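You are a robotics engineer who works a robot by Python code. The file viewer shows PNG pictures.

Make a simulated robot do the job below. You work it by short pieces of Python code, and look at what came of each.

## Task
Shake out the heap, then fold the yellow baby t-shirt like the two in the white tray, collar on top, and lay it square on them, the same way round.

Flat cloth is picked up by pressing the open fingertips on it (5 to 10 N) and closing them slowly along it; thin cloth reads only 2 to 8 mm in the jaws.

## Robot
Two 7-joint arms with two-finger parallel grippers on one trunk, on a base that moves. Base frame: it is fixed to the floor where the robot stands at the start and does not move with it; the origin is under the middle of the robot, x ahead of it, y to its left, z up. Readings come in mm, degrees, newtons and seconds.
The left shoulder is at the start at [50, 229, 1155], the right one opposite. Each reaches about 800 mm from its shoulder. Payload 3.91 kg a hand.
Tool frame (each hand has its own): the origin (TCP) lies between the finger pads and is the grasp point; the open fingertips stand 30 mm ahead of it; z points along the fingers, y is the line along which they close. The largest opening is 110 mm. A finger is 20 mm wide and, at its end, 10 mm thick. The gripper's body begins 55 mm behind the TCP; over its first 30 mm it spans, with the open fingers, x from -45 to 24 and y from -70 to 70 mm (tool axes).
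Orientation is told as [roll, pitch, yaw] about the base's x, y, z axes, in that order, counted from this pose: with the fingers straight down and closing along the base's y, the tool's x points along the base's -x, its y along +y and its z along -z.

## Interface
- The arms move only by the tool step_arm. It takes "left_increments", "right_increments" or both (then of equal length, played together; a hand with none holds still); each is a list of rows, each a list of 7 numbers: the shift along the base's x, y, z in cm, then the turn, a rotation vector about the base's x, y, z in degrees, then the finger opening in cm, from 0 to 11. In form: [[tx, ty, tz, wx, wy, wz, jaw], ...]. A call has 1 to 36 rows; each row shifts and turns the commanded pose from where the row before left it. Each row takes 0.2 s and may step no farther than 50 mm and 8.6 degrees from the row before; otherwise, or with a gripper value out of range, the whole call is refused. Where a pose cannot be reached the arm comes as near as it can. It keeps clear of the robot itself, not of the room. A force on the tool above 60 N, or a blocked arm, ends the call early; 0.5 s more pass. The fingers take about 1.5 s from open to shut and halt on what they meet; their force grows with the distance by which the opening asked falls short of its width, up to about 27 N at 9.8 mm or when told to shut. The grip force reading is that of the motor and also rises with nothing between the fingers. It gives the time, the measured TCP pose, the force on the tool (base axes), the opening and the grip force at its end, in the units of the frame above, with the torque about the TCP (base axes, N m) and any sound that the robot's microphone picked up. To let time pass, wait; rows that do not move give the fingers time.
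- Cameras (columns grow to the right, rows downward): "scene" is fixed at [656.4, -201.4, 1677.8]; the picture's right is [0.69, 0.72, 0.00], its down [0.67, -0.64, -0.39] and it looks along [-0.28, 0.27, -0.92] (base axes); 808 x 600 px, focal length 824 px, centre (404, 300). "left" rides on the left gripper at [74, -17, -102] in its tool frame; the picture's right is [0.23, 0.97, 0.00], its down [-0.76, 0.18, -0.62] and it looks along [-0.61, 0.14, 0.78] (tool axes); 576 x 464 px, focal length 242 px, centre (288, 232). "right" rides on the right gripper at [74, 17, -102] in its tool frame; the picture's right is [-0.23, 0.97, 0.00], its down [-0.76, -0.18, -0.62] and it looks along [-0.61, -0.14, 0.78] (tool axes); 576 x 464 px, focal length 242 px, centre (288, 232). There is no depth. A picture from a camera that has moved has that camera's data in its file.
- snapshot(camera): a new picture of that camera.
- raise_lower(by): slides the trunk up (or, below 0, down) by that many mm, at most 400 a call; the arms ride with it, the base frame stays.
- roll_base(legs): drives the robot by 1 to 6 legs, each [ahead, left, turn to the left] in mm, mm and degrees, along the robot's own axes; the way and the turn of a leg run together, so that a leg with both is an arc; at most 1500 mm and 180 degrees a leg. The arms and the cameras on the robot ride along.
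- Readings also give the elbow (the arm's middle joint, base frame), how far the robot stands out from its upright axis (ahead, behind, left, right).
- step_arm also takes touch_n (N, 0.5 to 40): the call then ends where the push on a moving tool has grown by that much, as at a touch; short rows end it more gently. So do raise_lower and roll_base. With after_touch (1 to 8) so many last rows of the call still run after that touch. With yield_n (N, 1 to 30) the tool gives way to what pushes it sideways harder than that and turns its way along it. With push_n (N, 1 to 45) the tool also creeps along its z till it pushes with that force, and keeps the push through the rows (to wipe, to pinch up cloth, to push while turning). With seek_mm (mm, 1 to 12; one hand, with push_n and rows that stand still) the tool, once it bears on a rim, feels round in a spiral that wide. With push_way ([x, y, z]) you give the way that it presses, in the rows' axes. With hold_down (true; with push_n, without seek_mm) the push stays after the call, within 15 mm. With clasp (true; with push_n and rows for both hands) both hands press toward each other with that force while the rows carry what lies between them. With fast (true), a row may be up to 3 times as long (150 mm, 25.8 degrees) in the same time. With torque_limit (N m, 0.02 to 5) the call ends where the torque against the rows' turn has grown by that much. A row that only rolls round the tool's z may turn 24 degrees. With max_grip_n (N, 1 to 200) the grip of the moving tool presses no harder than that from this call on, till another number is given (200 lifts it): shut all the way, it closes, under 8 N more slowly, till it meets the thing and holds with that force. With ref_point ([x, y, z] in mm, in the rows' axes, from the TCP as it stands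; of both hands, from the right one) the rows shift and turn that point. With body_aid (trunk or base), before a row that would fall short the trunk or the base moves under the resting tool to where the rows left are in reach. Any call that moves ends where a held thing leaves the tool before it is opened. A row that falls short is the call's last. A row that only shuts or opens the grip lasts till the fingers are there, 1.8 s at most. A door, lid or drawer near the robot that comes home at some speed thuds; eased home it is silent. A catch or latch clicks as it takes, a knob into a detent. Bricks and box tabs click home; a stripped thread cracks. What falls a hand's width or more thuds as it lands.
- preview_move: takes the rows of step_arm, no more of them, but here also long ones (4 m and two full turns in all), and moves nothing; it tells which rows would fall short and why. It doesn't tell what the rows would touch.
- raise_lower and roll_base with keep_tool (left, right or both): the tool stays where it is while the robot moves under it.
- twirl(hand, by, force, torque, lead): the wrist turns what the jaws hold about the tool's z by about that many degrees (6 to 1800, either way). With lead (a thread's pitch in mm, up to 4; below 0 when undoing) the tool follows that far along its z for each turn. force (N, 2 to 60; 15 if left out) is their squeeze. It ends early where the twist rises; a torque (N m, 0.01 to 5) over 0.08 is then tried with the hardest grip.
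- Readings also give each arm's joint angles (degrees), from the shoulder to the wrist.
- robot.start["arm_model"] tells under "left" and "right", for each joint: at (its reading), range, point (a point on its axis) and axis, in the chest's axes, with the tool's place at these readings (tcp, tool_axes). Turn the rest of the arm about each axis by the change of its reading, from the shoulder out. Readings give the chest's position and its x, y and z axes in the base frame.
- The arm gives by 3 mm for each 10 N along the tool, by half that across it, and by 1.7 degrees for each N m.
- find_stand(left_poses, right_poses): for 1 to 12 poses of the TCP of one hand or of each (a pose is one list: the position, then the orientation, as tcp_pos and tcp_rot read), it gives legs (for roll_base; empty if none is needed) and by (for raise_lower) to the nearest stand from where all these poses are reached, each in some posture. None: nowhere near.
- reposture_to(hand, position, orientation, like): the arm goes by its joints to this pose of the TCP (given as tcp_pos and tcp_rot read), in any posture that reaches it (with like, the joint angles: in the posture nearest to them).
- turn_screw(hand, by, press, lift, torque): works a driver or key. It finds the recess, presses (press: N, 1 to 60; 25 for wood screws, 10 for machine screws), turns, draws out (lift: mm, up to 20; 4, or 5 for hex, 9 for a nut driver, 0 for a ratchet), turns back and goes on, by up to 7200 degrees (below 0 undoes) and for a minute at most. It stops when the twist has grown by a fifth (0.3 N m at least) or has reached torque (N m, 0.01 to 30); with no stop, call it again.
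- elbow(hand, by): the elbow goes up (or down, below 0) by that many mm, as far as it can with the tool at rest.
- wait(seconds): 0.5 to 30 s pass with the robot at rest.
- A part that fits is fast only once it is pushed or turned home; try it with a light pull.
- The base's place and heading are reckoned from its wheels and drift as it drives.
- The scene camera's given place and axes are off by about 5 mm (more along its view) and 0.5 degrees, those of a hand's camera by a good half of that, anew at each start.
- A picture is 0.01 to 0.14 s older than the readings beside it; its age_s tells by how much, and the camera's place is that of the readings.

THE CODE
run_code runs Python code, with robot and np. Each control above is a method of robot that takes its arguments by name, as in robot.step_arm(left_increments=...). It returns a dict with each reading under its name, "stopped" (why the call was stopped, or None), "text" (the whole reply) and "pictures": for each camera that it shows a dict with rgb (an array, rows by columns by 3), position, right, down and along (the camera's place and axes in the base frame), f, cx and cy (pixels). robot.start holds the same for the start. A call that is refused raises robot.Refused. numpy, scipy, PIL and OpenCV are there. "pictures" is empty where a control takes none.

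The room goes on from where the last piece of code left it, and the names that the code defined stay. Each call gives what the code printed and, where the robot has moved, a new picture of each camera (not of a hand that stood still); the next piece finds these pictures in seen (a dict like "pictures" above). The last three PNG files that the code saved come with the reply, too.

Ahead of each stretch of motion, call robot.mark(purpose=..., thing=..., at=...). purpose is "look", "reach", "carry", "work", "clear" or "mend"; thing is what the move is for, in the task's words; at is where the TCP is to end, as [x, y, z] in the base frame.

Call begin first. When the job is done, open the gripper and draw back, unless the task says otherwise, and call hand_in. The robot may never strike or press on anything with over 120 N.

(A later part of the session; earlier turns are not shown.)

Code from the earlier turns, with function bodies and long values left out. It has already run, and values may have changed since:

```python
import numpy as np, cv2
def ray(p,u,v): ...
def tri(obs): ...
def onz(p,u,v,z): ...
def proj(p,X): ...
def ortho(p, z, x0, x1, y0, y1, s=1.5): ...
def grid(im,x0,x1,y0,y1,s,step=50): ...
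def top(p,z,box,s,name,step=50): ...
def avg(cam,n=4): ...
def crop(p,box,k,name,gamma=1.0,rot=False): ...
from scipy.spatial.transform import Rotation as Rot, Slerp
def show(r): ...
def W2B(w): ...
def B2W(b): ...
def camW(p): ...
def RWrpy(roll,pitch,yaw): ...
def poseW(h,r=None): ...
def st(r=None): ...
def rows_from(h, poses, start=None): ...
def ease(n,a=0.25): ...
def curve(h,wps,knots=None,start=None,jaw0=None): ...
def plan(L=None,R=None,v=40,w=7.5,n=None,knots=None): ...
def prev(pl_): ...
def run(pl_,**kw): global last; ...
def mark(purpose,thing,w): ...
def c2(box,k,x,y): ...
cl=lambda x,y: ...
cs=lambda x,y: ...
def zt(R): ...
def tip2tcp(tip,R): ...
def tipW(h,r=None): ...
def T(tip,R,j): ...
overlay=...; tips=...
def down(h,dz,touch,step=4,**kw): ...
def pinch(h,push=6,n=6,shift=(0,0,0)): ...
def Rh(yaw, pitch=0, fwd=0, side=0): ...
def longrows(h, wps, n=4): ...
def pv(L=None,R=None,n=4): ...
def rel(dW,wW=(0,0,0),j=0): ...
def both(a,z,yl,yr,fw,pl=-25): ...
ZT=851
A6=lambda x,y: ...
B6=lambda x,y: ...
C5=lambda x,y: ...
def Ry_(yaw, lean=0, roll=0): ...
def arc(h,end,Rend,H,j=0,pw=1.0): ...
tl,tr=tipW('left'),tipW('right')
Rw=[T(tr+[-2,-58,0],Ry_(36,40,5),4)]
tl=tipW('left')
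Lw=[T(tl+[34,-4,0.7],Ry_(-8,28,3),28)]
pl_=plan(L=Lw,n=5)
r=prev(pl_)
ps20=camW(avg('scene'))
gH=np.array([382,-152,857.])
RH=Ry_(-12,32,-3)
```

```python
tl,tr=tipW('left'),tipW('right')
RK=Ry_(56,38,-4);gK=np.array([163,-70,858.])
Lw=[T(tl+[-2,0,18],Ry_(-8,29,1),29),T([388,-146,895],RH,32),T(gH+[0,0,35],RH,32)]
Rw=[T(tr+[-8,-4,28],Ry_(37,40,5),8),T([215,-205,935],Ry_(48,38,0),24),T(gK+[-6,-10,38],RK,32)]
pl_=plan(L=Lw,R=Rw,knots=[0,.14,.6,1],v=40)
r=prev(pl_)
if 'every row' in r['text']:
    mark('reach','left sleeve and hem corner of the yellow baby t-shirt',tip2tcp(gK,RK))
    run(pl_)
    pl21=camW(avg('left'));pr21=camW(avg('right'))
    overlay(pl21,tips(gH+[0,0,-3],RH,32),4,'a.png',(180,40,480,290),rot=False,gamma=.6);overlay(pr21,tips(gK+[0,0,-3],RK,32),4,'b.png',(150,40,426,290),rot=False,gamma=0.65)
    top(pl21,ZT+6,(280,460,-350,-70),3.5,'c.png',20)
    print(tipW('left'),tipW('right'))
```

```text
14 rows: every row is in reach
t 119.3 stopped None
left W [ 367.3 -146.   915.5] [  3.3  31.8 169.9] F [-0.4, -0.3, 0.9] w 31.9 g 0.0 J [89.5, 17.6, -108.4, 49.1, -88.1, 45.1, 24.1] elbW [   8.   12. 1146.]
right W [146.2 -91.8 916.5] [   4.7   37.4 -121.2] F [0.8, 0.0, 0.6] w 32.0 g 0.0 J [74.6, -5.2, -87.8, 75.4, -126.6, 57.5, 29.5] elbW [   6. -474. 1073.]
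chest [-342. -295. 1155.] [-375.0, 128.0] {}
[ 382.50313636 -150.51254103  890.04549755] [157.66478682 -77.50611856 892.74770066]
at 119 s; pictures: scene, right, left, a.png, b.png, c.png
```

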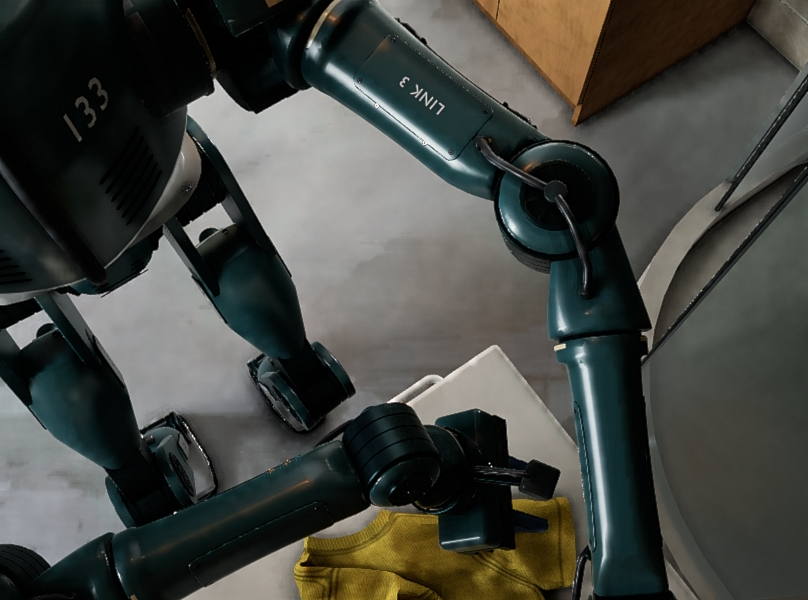

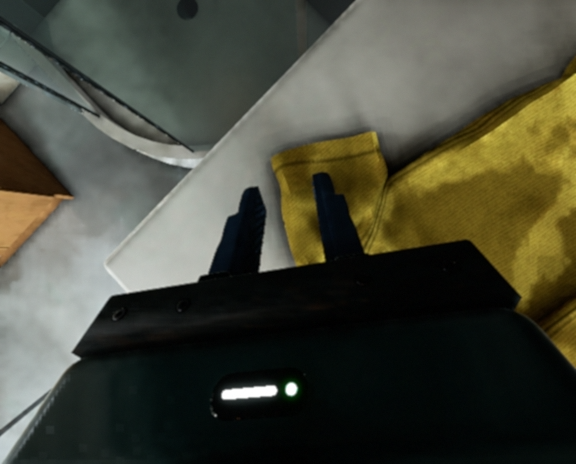

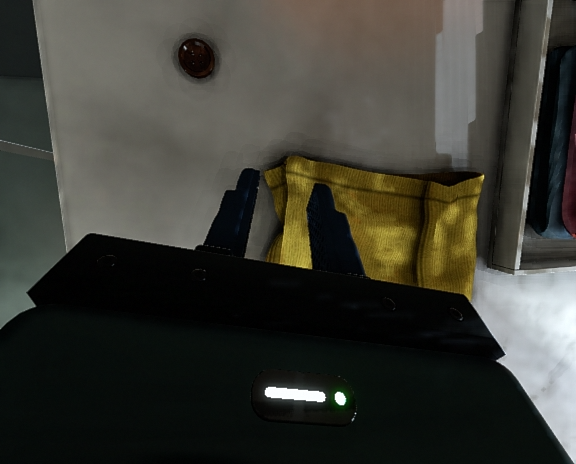

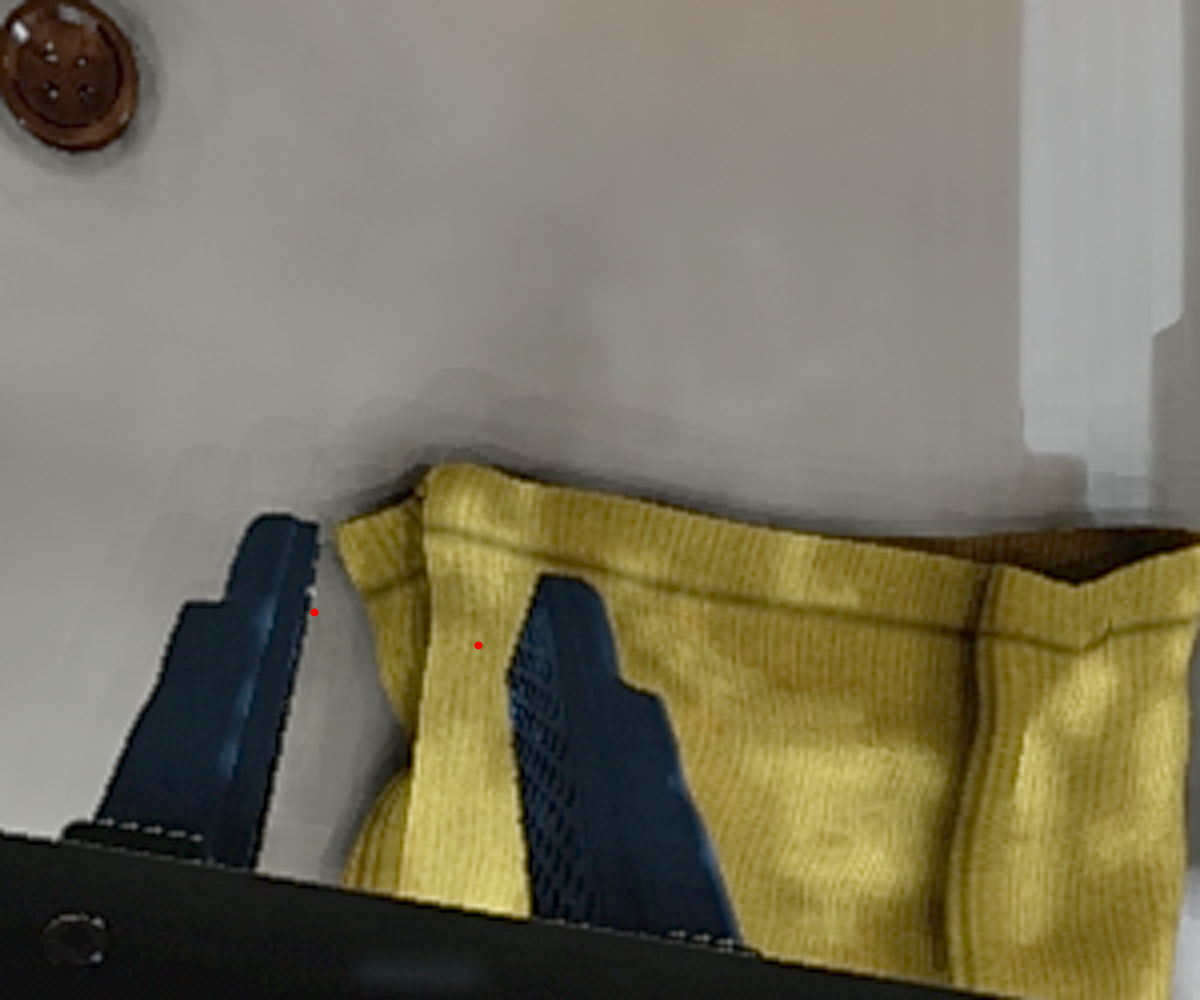

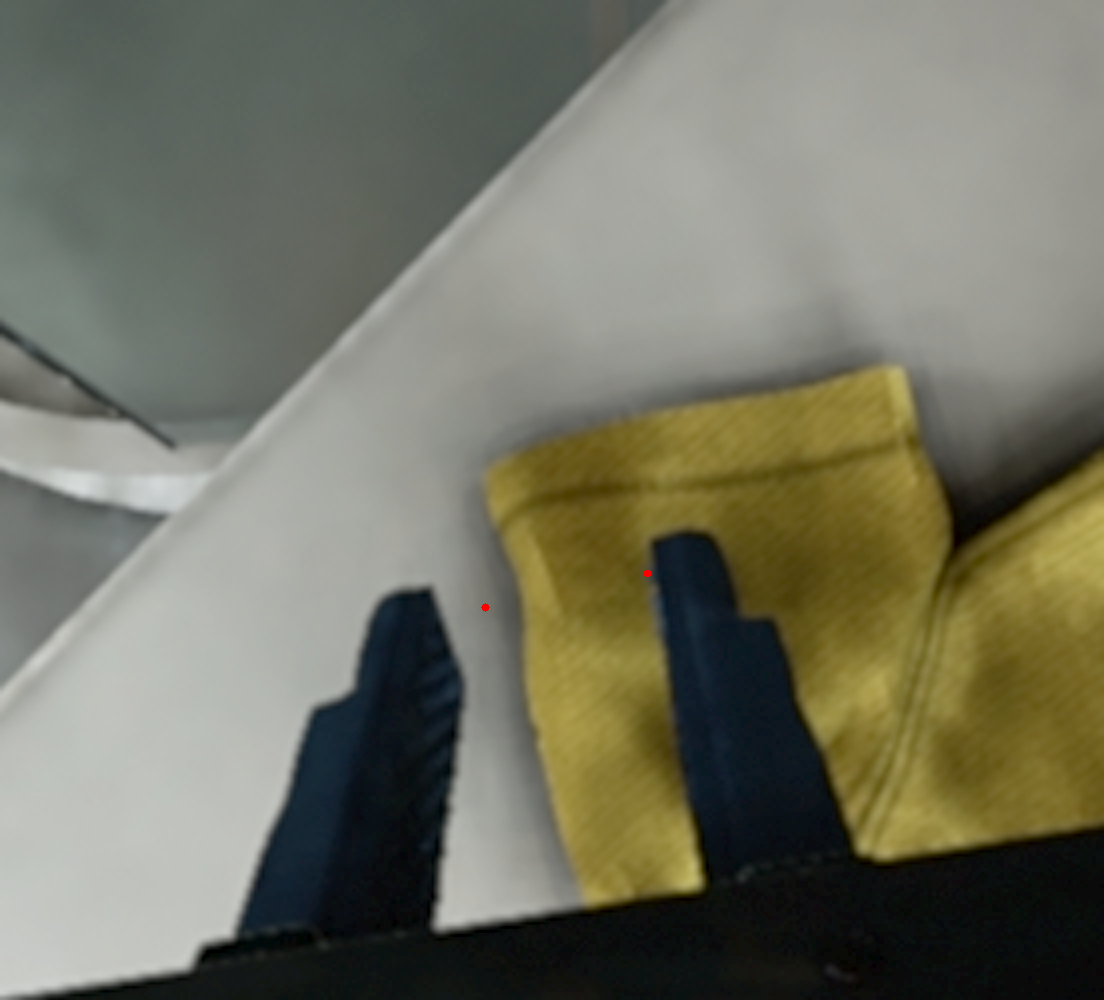

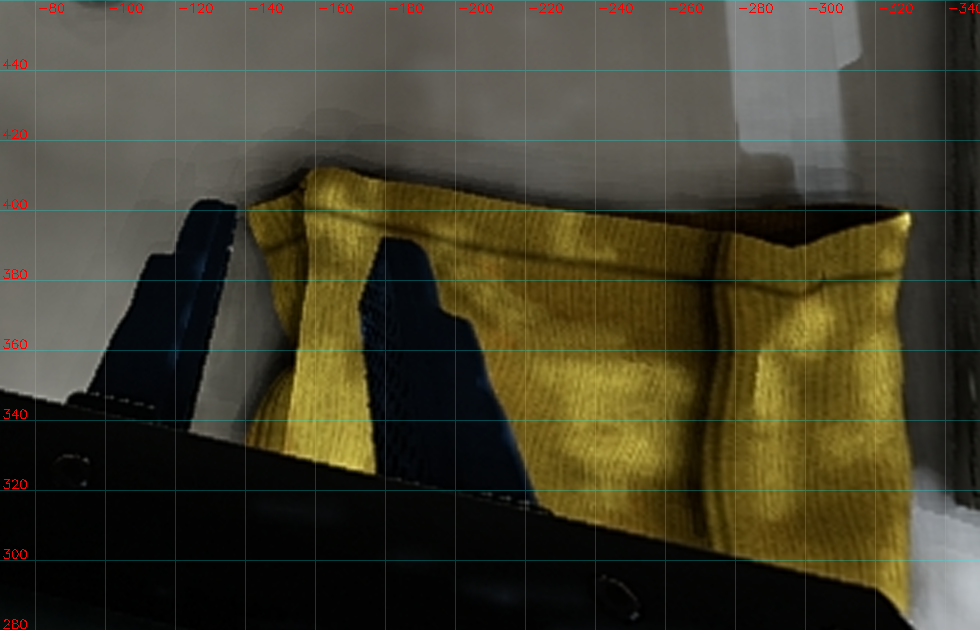

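```python
gH=np.array([386,-154,857.]);RH=Ry_(-6,32,-8);gK=np.array([167,-66,858.])
mark('reach','left sleeve and hem corner of the yellow baby t-shirt',tip2tcp(gK,RK))
run(plan(L=[T(gH+[0,0,13],RH,32)],R=[T(gK+[0,0,12],RK,32)],n=4))
down('left',18,3,3)
down('right',18,3,3)
print(tipW('left'),tipW('right'))
mark('work','pinch the left sleeve and hem corner of the yellow baby t-shirt',poseW('right')[0])
n=6
run({h+'_increments':[[0,0,0,0,0,0,3.2]]+[[0,0,0,0,0,0,3.2*(1-(i+1)/n)] for i in range(n)]+[[0,0,0,0,0,0,0]]*2 for h in('left','right')},push_n=6,push_way=[0,0,-1])
print(tipW('left'),tipW('right'))
pl22=camW(avg('left'));pr22=camW(avg('right'))
crop(pl22,(200,90,420,280),5,'a.png',0.5);crop(pr22,(200,90,420,280),5,'b.png',0.6)
```

```text
t 120.6 stopped None
left W [ 370.2 -149.9  895.5] [  9.2  31.8 178.8] F [0.2, 0.1, 0.3] w 31.9 g 0.1 J [86.8, 16.9, -107.7, 47.0, -87.8, 42.1, 29.8] elbW [  10.    9. 1134.]
right W [154.  -80.4 894.3] [   5.3   38.  -120.8] F [-0.7, 0.4, -0.7] w 32.0 g 0.1 J [72.6, -8.2, -89.0, 69.2, -127.9, 53.9, 27.6] elbW [  -4. -460. 1063.]
chest [-342. -295. 1155.] [-375.0, 128.0] {}
t 122.8 stopped stopped in row 6 (left hand): the force on the tool changed by as much as was asked; the commanded pose now lies on the row's line, as far along as the tool got
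left W [ 371.2 -151.3  884.1] [  9.3  31.8 178.6] F [0.4, 0.2, 1.2] w 31.9 g 0.2 J [91.9, 12.6, -126.8, 44.9, -68.0, 34.1, 26.2] elbW [  14.  -14. 1154.]
right W [155.5 -80.7 894.5] [   5.3   37.9 -120.7] F [1.1, 0.2, 0.3] w 32.0 g 0.2 J [73.2, -8.1, -89.8, 69.3, -127.4, 53.5, 28.1] elbW [  -2. -459. 1070.]
chest [-342. -295. 1155.] [-375.0, 128.0] {}
t 124.6 stopped stopped in row 6 (right hand): the force on the tool changed by as much as was asked; the commanded pose now lies on the row's line, as far along as the tool got
left W [ 369.8 -152.4  883.7] [  9.3  31.8 178.8] F [-0.1, 0.7, 0.7] w 31.9 g 0.1 J [92.0, 12.6, -127.0, 45.3, -68.2, 34.0, 26.5] elbW [  12.  -15. 1154.]
right W [156.1 -80.  880.7] [   5.3   38.1 -120.7] F [-0.2, -0.1, 1.3] w 31.9 g 0.1 J [71.9, -8.4, -90.5, 68.1, -128.2, 52.1, 28.0] elbW [ 1.000e+00 -4.550e+02  1.058e+03]
chest [-342. -295. 1155.] [-375.0, 128.0] {}
[ 385.29366938 -157.60129536  858.53835613] [167.92380763 -65.52624332 857.19288088]
t 128.0 stopped None
left W [ 370.7 -152.6  881.8] [  9.5  32.1 178.8] F [-0.3, -0.6, 6.2] w 2.8 g 27.1 J [91.6, 12.6, -126.9, 45.2, -68.4, 33.2, 26.6] elbW [  11.  -13. 1151.]
right W [155.6 -79.7 880.6] [   5.8   38.4 -120.4] F [-0.6, -0.6, 6.7] w 3.4 g 16.7 J [71.7, -8.4, -90.6, 68.1, -128.9, 51.9, 28.2] elbW [ 1.000e+00 -4.550e+02  1.058e+03]
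chest [-343. -296. 1156.] [-375.0, 128.0] {}
[ 386.3497716  -157.86266598  856.73487539] [167.58623951 -65.28608444 857.20955493]
at 128 s; pictures: scene, right, left, a.png, b.png
```

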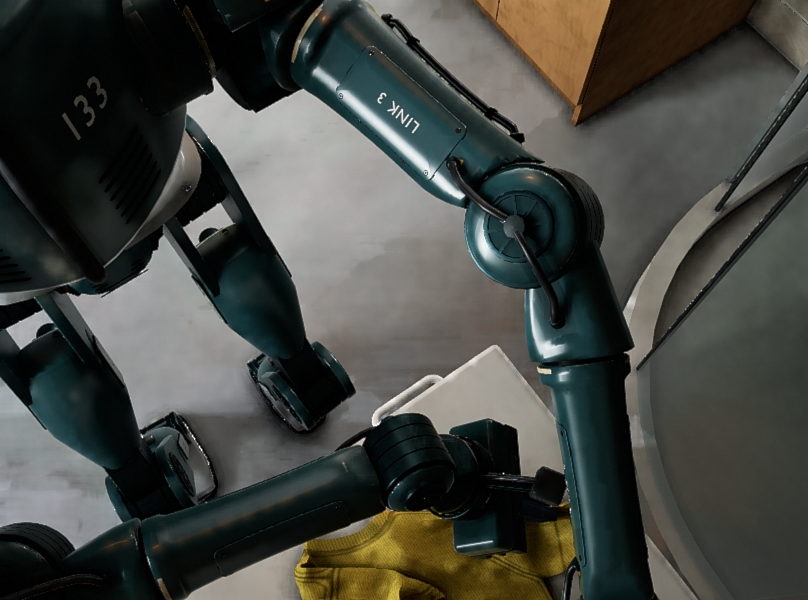

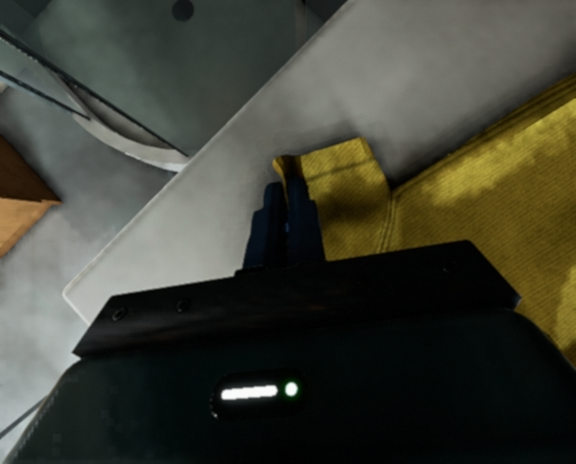

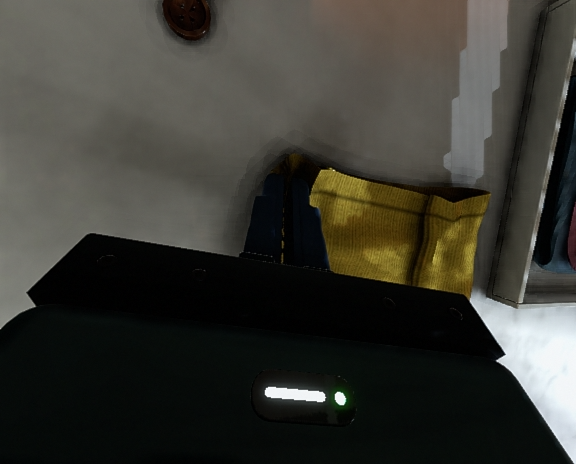

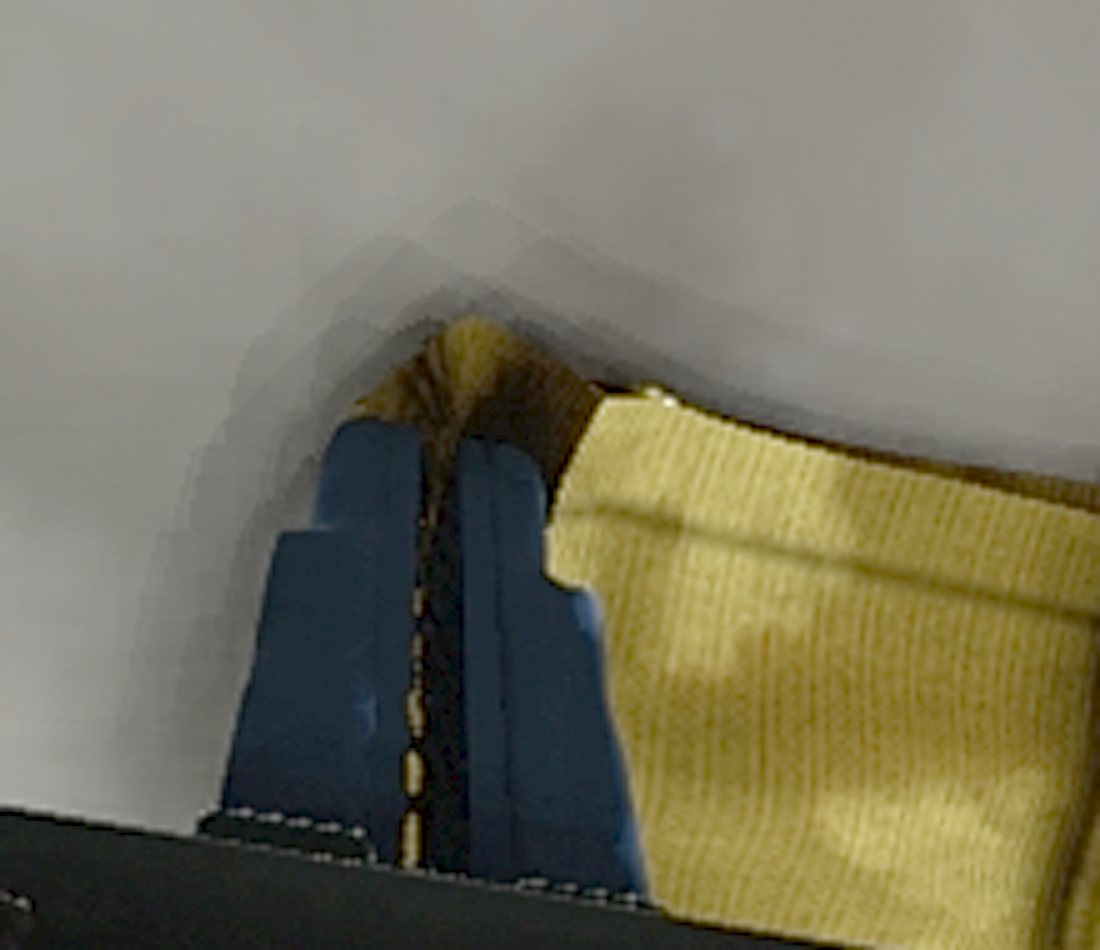

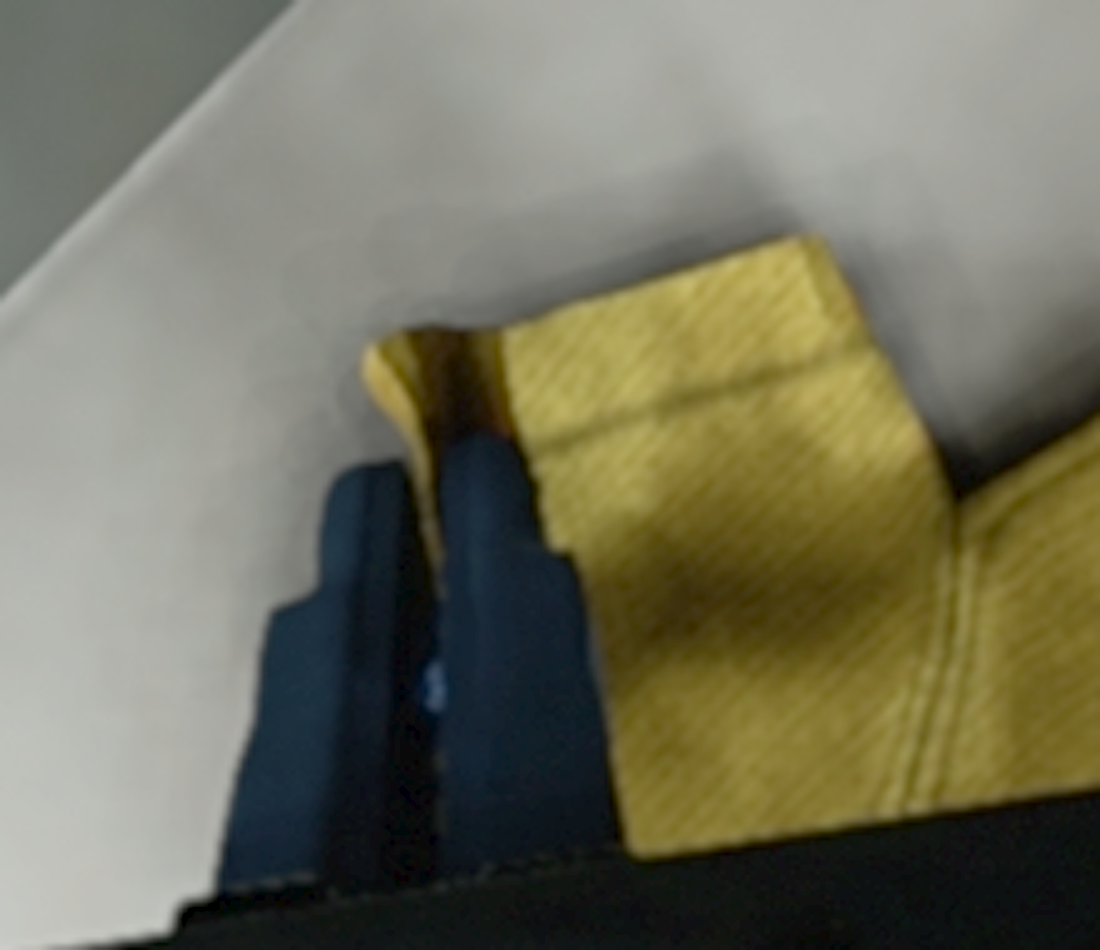

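```python
print(onz(pl22,488,191,862),onz(pl22,472,290,862))
eL=[379,-208,872];eR=[142,-249,882]
ReR=Ry_(-60,5,24);ReL=Ry_(-8,36,18)
pl_=plan(L=arc('left',eL,ReL,26),R=arc('right',eR,ReR,68),n=19)
r=prev(pl_)
if 'every row' in r['text']:
    mark('work','fold the left side of the yellow baby t-shirt in',tip2tcp(eR,ReR))
    run(pl_)
    ps23=camW(avg('scene'));pl23=camW(avg('left'));pr23=camW(avg('right'))
    box=(20,440,-380,-60)
    top(ps23,ZT+12,box,2.4,'a.png',20);top(pr23,ZT+12,box,2.4,'b.png',20);top(pl23,ZT+12,box,2.4,'c.png',20)
    print(tipW('left'),tipW('right'))
```

```text
[ 402.03435899 -315.45589153  862.        ] [ 322.55307228 -317.68013101  862.        ]
19 rows: right hand would fall short: row 4, 5, 6, 7 (row 4: the arm would meet the other arm; short by 11.0 mm and 5.0 degrees; another posture of the arm reaches the last pose; with body_aid the robot looks for a place from which the rows are in reach)
at 128 s; pictures: scene
```

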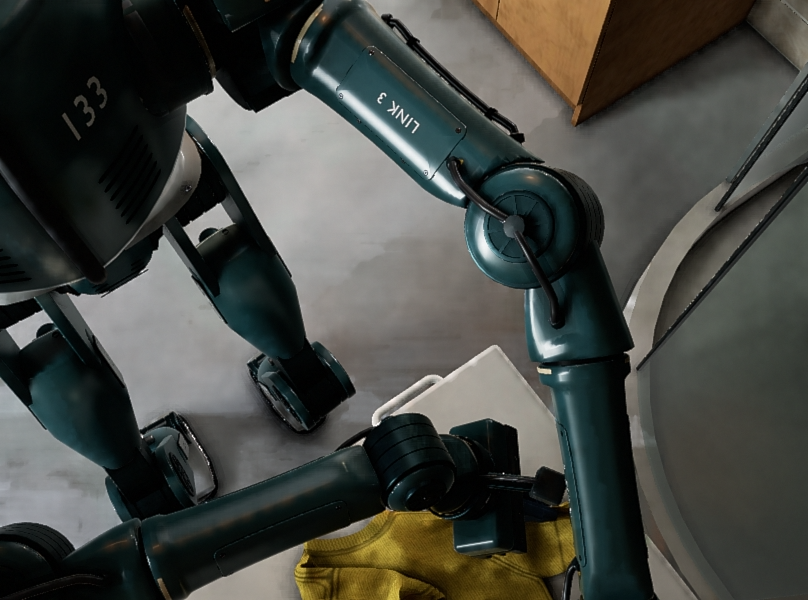

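```python
def arc2(h,end,Rkeys,ks,H,j=0,pw=1.0):
    p0=tipW(h);Rs=Slerp([0]+ks,Rot.concatenate([poseW(h)[1]]+Rkeys));end=np.array(end,float)
    def f(s):
        s=float(np.clip(s,0,1));u=(1-np.cos(np.pi*s))/2;u=0.75*u+0.25*s
        p=p0+(end-p0)*u+np.array([0,0,H*np.sin(np.pi*s)**pw]);R=Rs(s)
        return tip2tcp(p,R),R,j
    return f
eL=[380,-204,872]
for midR,midL in [(Ry_(28,48,14),Ry_(-7,32,-10)),(Ry_(25,52,22),Ry_(-10,30,-16)),(Ry_(35,56,15),Ry_(-12,28,-20))]:
    pl_=plan(L=arc2('left',eL,[midL,ReL],[.4,1],26),R=arc2('right',eR,[midR,ReR],[.33,1],66),w=8.4)
    r=prev(pl_)
    if 'every row' in r['text']:
        mark('work','fold the left side of the yellow baby t-shirt in',tip2tcp(eR,ReR))
        run(pl_)
        ps23=camW(avg('scene'));pl23=camW(avg('left'));pr23=camW(avg('right'))
        box=(20,440,-380,-60)
        top(ps23,ZT+12,box,2.4,'a.png',20);top(pr23,ZT+12,box,2.4,'b.png',20);top(pl23,ZT+12,box,2.4,'c.png',20)
        print(tipW('left'),tipW('right'));break
```

```text
18 rows: every row is in reach
t 132.1 stopped None
left W [ 362.2 -207.7  893.6] [-22.2  33.7 159.4] F [-1.0, -0.2, 0.0] w 3.3 g 27.6 J [92.3, 0.5, -126.9, 46.5, -104.3, 49.3, 49.2] elbW [  20.  -78. 1156.]
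right W [ 130.4 -253.   905.1] [-24.4   3.9 117.8] F [0.9, -0.1, -0.2] w 2.9 g 16.4 J [56.2, 8.9, -65.7, 98.0, -143.1, 95.2, 132.9] elbW [ -30. -553.  989.]
chest [-342. -296. 1152.] [-375.0, 128.0] {}
[ 380.56500549 -202.51625623  870.49154451] [ 142.21541091 -248.88195192  877.84275686]
at 132 s; pictures: scene, right, left, a.png, b.png, c.png
```

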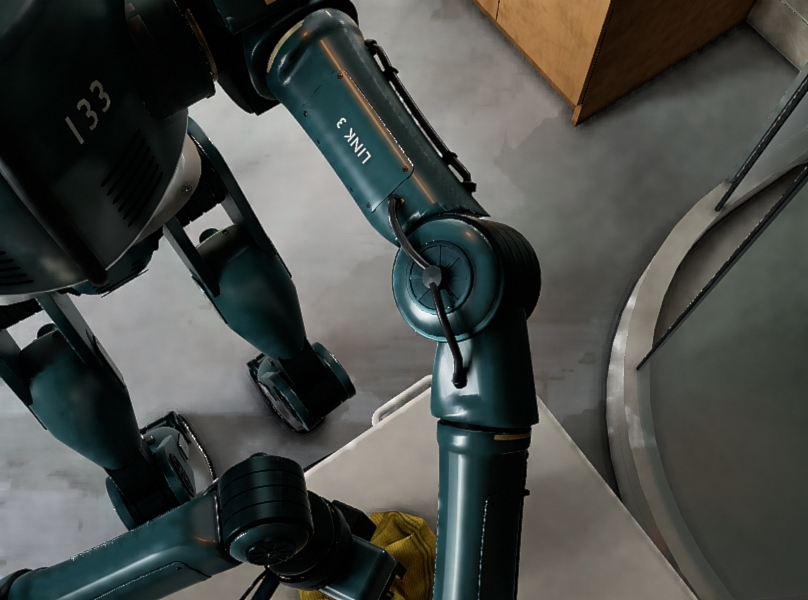

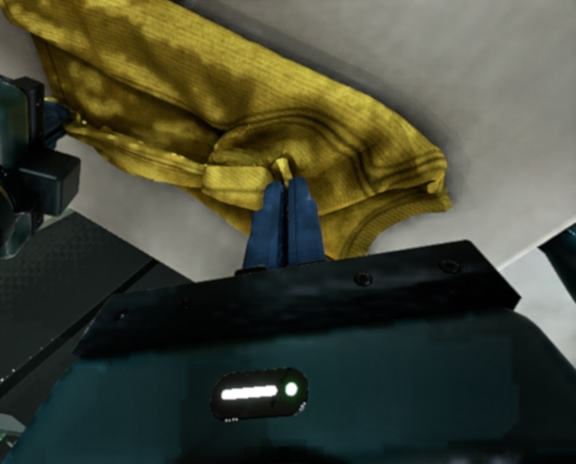

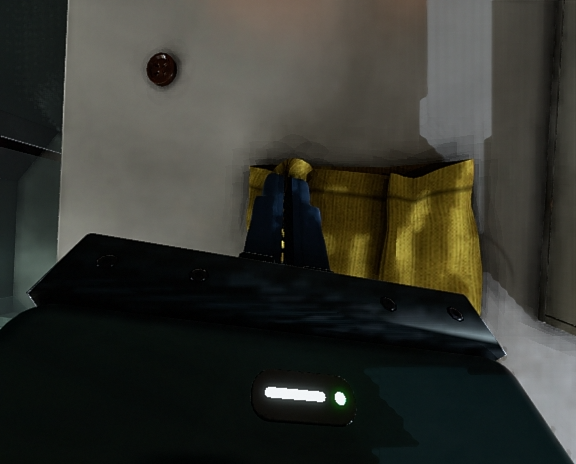

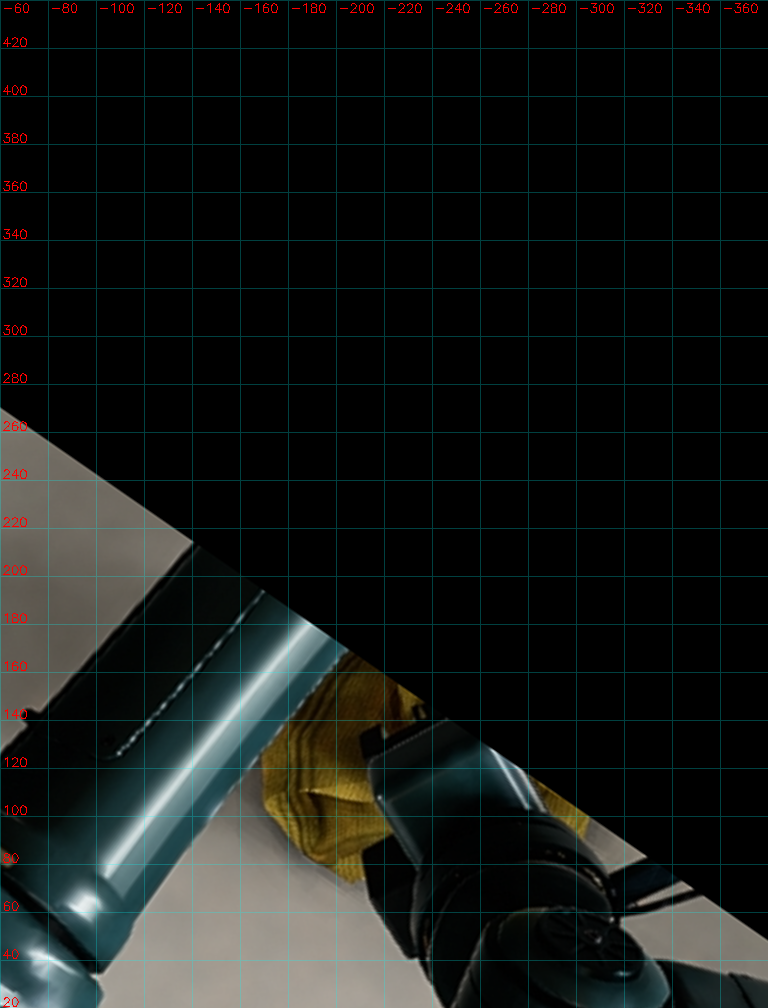

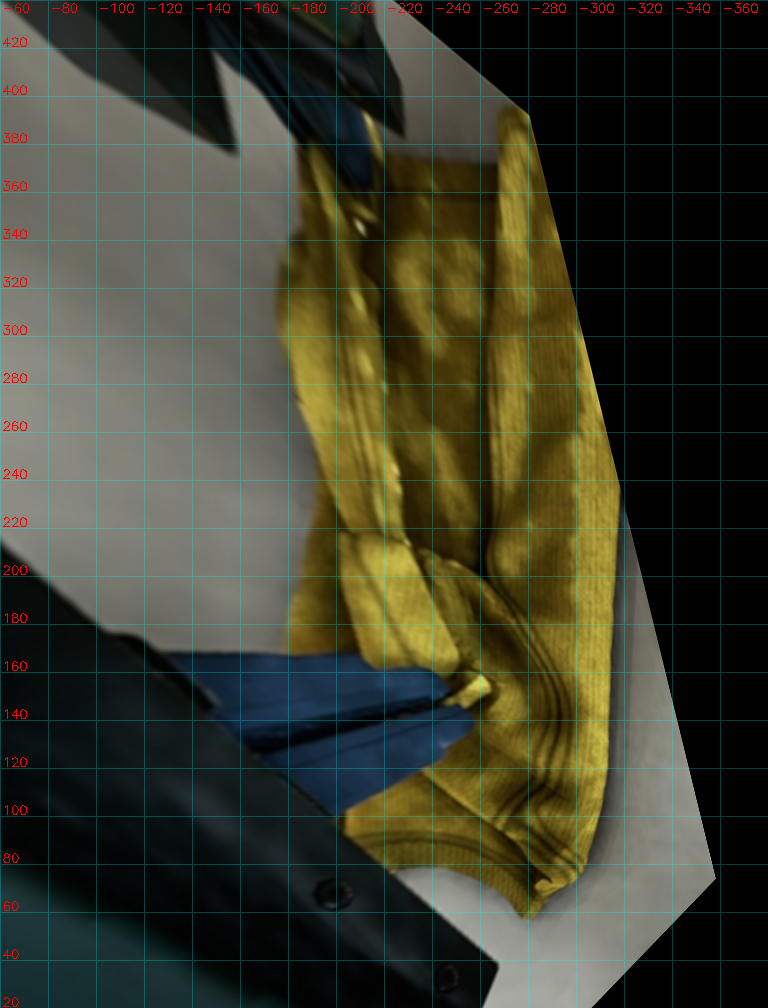

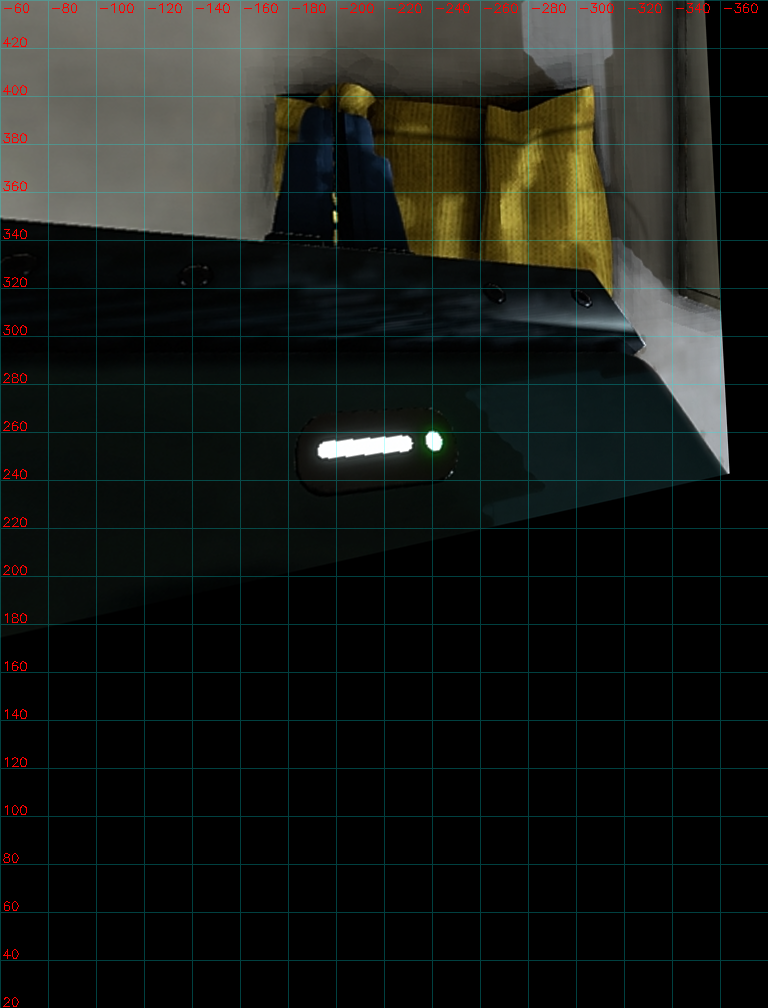

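```python
crop(pr23,(30,20,460,280),3.2,'a.png',0.65);crop(ps23,(330,490,470,600),7,'b.png',0.65)
```

```text
at 132 s; pictures: a.png, b.png
```

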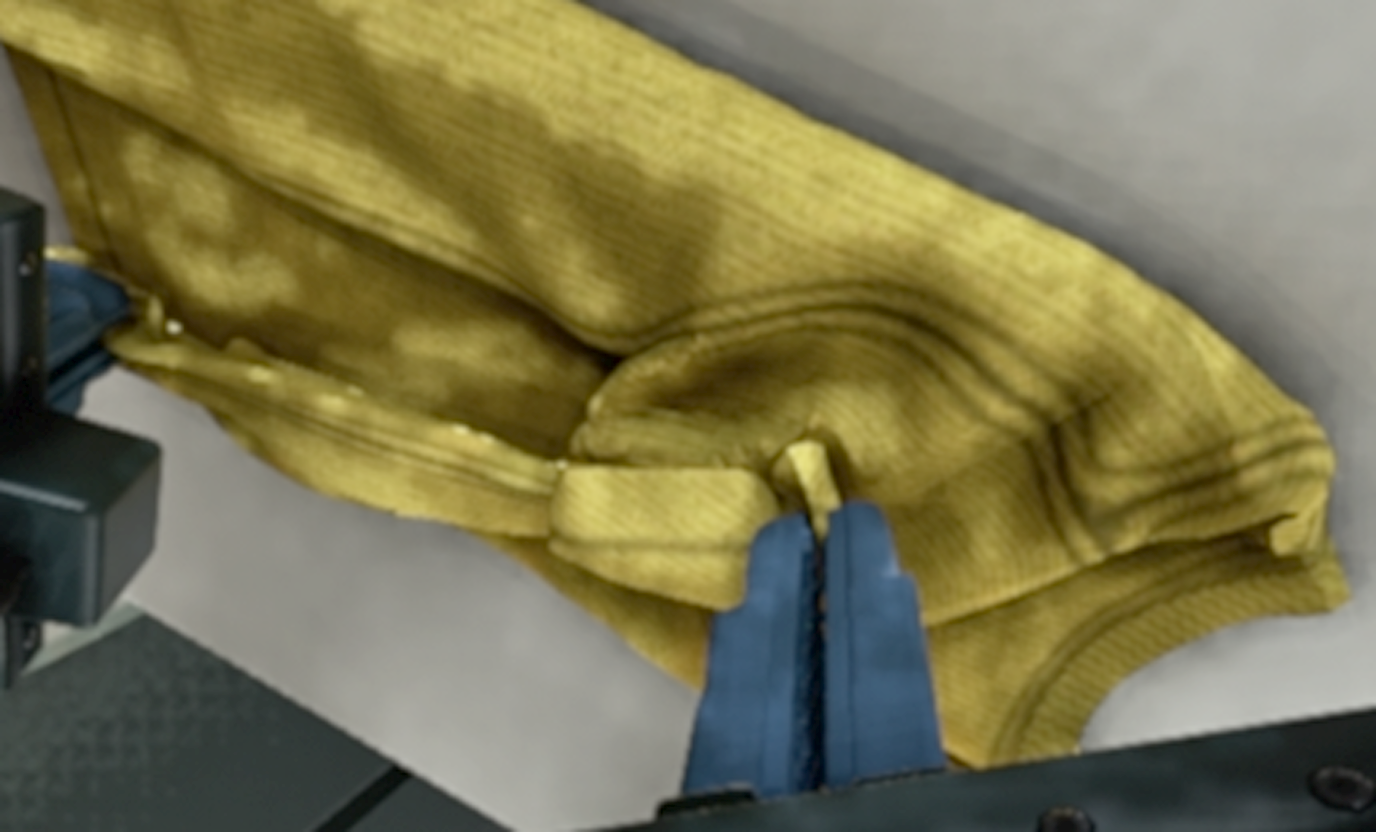

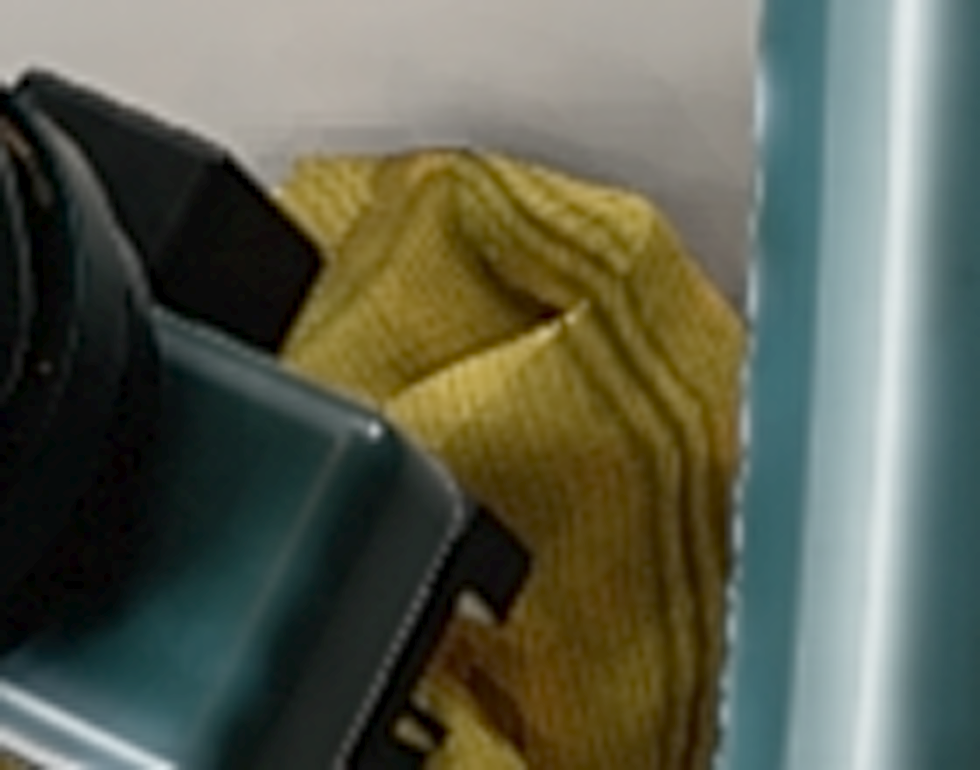

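```python
tl,tr=tipW('left'),tipW('right');RLc=poseW('left')[1];RRc=poseW('right')[1]
p1=plan(L=[T(tl+[0,-3,-1],RLc,0)],R=[T(tr+[9,5,0],RRc,0)],n=2)
for k in p1: p1[k]+= [[0,0,0,0,0,0,1.8]]
mark('work','fold the left side of the yellow baby t-shirt in',tip2tcp(tl+[0,-3,-1],RLc))
run(p1)
tl,tr=tipW('left'),tipW('right')
RFL=Ry_(82,-18,-10);RFR=Ry_(-98,-18,10)
print(zt(RFL),zt(RFR))
Lw=[T(tl+[-10,-10,32],RLc,20),T([280,-175,965],Ry_(30,15,-8),30),T([112,-160,965],RFL,38)]
Rw=[T(tr+[-8,-6,34],Ry_(-62,3,22),20),T([110,-295,950],Ry_(-80,-8,15),30),T([88,-315,965],RFR,38)]
pl_=plan(L=Lw,R=Rw,knots=[0,.15,.55,1],v=36,w=8.4)
r=prev(pl_)
if 'every row' in r['text']:
    mark('reach','shoulder corners of the yellow baby t-shirt',tip2tcp([108,-182,860],RFL))
    run(pl_)
    ps24=camW(avg('scene'));pl24=camW(avg('left'));pr24=camW(avg('right'))
    box=(20,440,-380,-100)
    top(ps24,ZT+10,box,2.4,'a.png',20);top(pr24,ZT+10,box,2.4,'b.png',20);top(pl24,ZT+10,box,2.4,'c.png',20)
    print(tipW('left'),tipW('right'))
```

```text
t 133.3 stopped None
left W [ 361.2 -209.9  888.1] [-22.1  33.7 159.4] F [-1.2, 0.7, 1.3] w 18.2 g 0.1 J [91.8, -0.1, -126.8, 45.7, -104.3, 49.3, 49.1] elbW [  19.  -82. 1150.]
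right W [ 137.5 -247.7  906.9] [-24.3   3.8 117.8] F [-0.5, -0.4, -0.2] w 18.5 g 0.0 J [57.0, 7.7, -65.5, 95.5, -142.9, 94.5, 132.0] elbW [ -30. -546.  990.]
chest [-342. -296. 1152.] [-375.0, 128.0] {}
[ 0.12053516 -0.32899399 -0.93660783] [ 0.20654886  0.28302533 -0.93660783]
19 rows: every row is in reach
t 137.7 stopped None
left W [ 108.5 -151.6  995.8] [  10.6  -17.8 -101.2] F [-0.2, -0.3, -0.7] w 38.2 g 0.1 J [110.1, 48.5, -111.3, 110.9, -75.2, 59.6, 137.7] elbW [ -85.  153. 1223.]
right W [  83.6 -324.9  993.3] [-10.4 -17.6  85.2] F [-0.8, 0.4, 0.4] w 37.6 g 0.0 J [56.1, 19.1, -48.3, 114.0, -120.6, 107.2, 168.2] elbW [ -36. -612. 1000.]
chest [-342. -296. 1155.] [-375.0, 128.0] {}
[ 112.21214385 -161.49994321  967.72355089] [  89.70199263 -316.49131582  965.17406559]
at 138 s; pictures: scene, right, left, a.png, b.png, c.png
```

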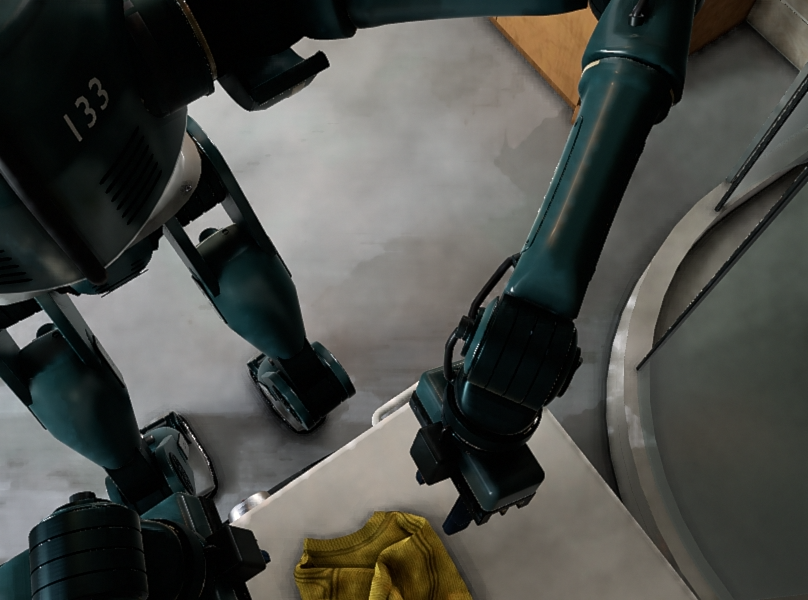

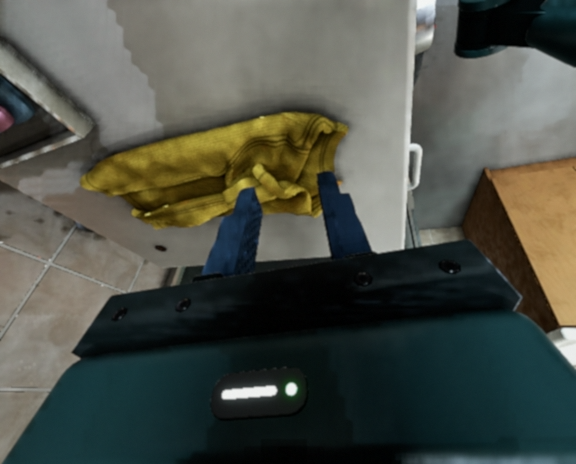

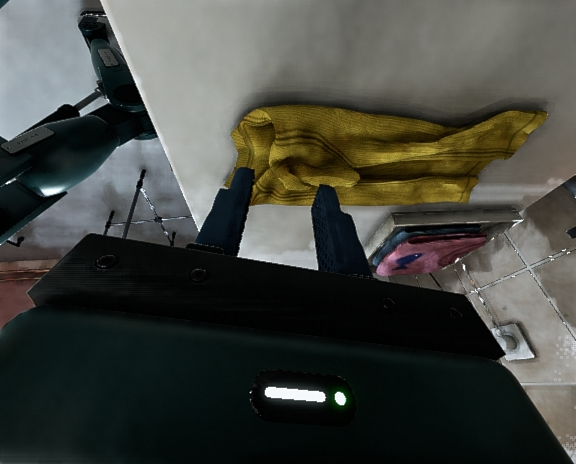

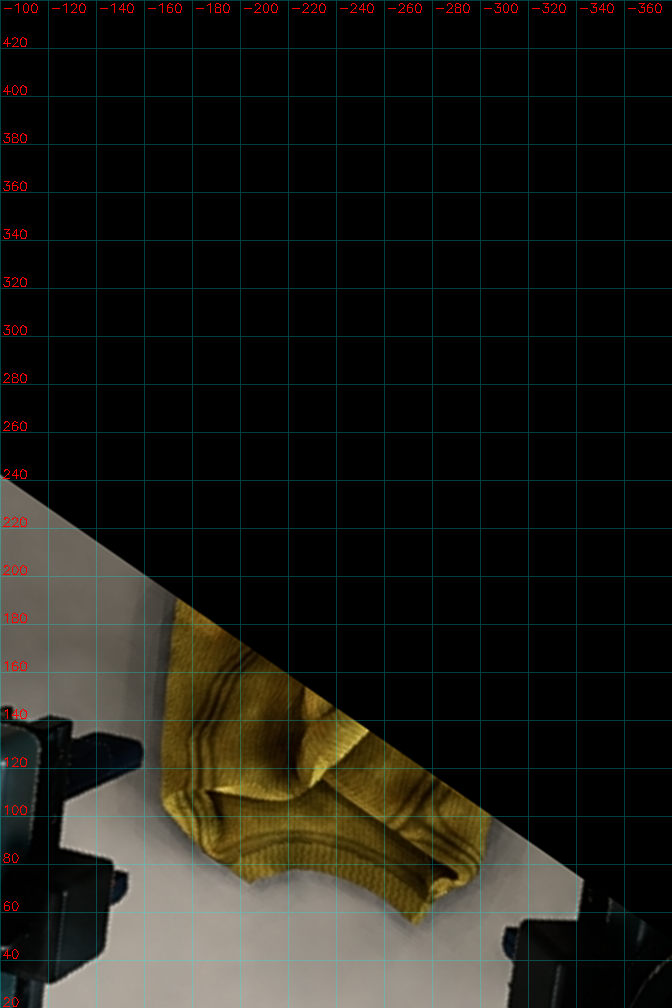

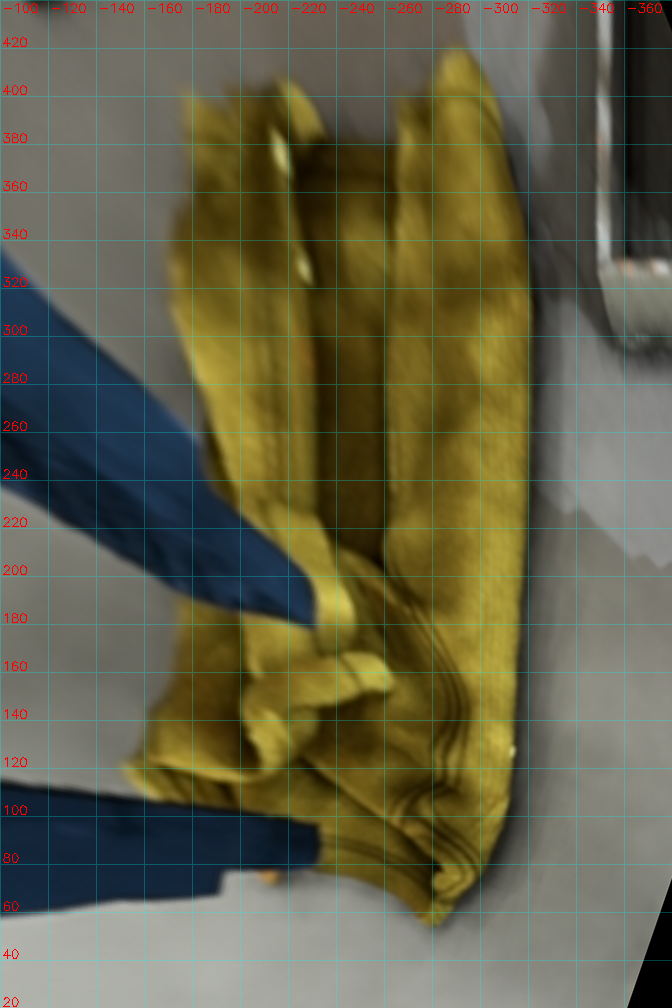

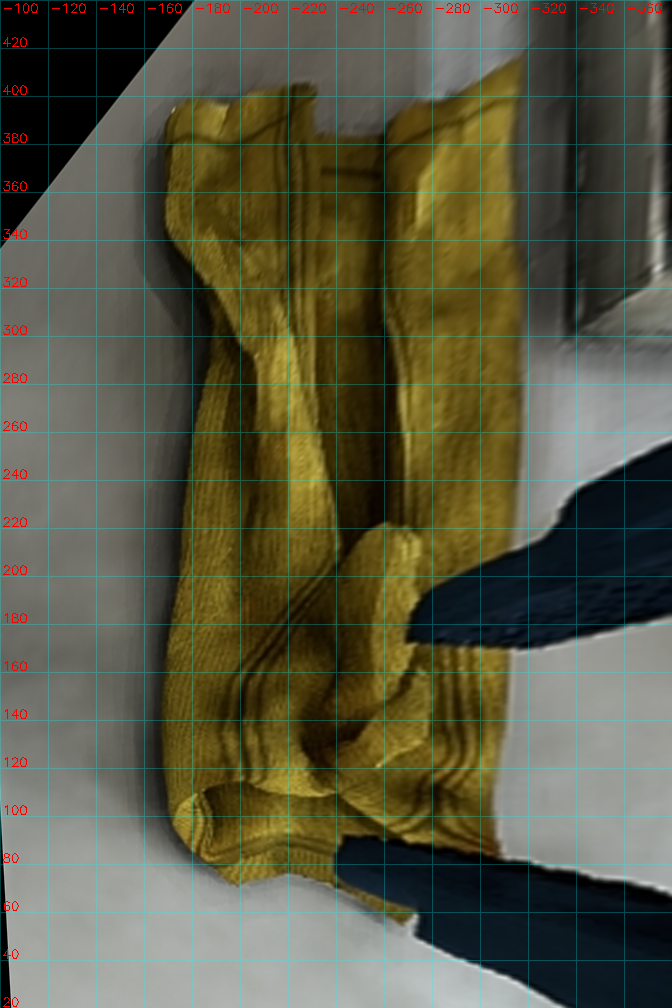

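```python
pl24=camW(avg('left',8))
crop(pl24,(215,85,560,225),4.5,'a.png',0.6);crop(pr24,(70,100,360,240),5,'b.png',0.65);crop(ps24,(285,500,480,600),7,'c.png',0.65)
```

```text
at 138 s; pictures: a.png, b.png, c.png
```

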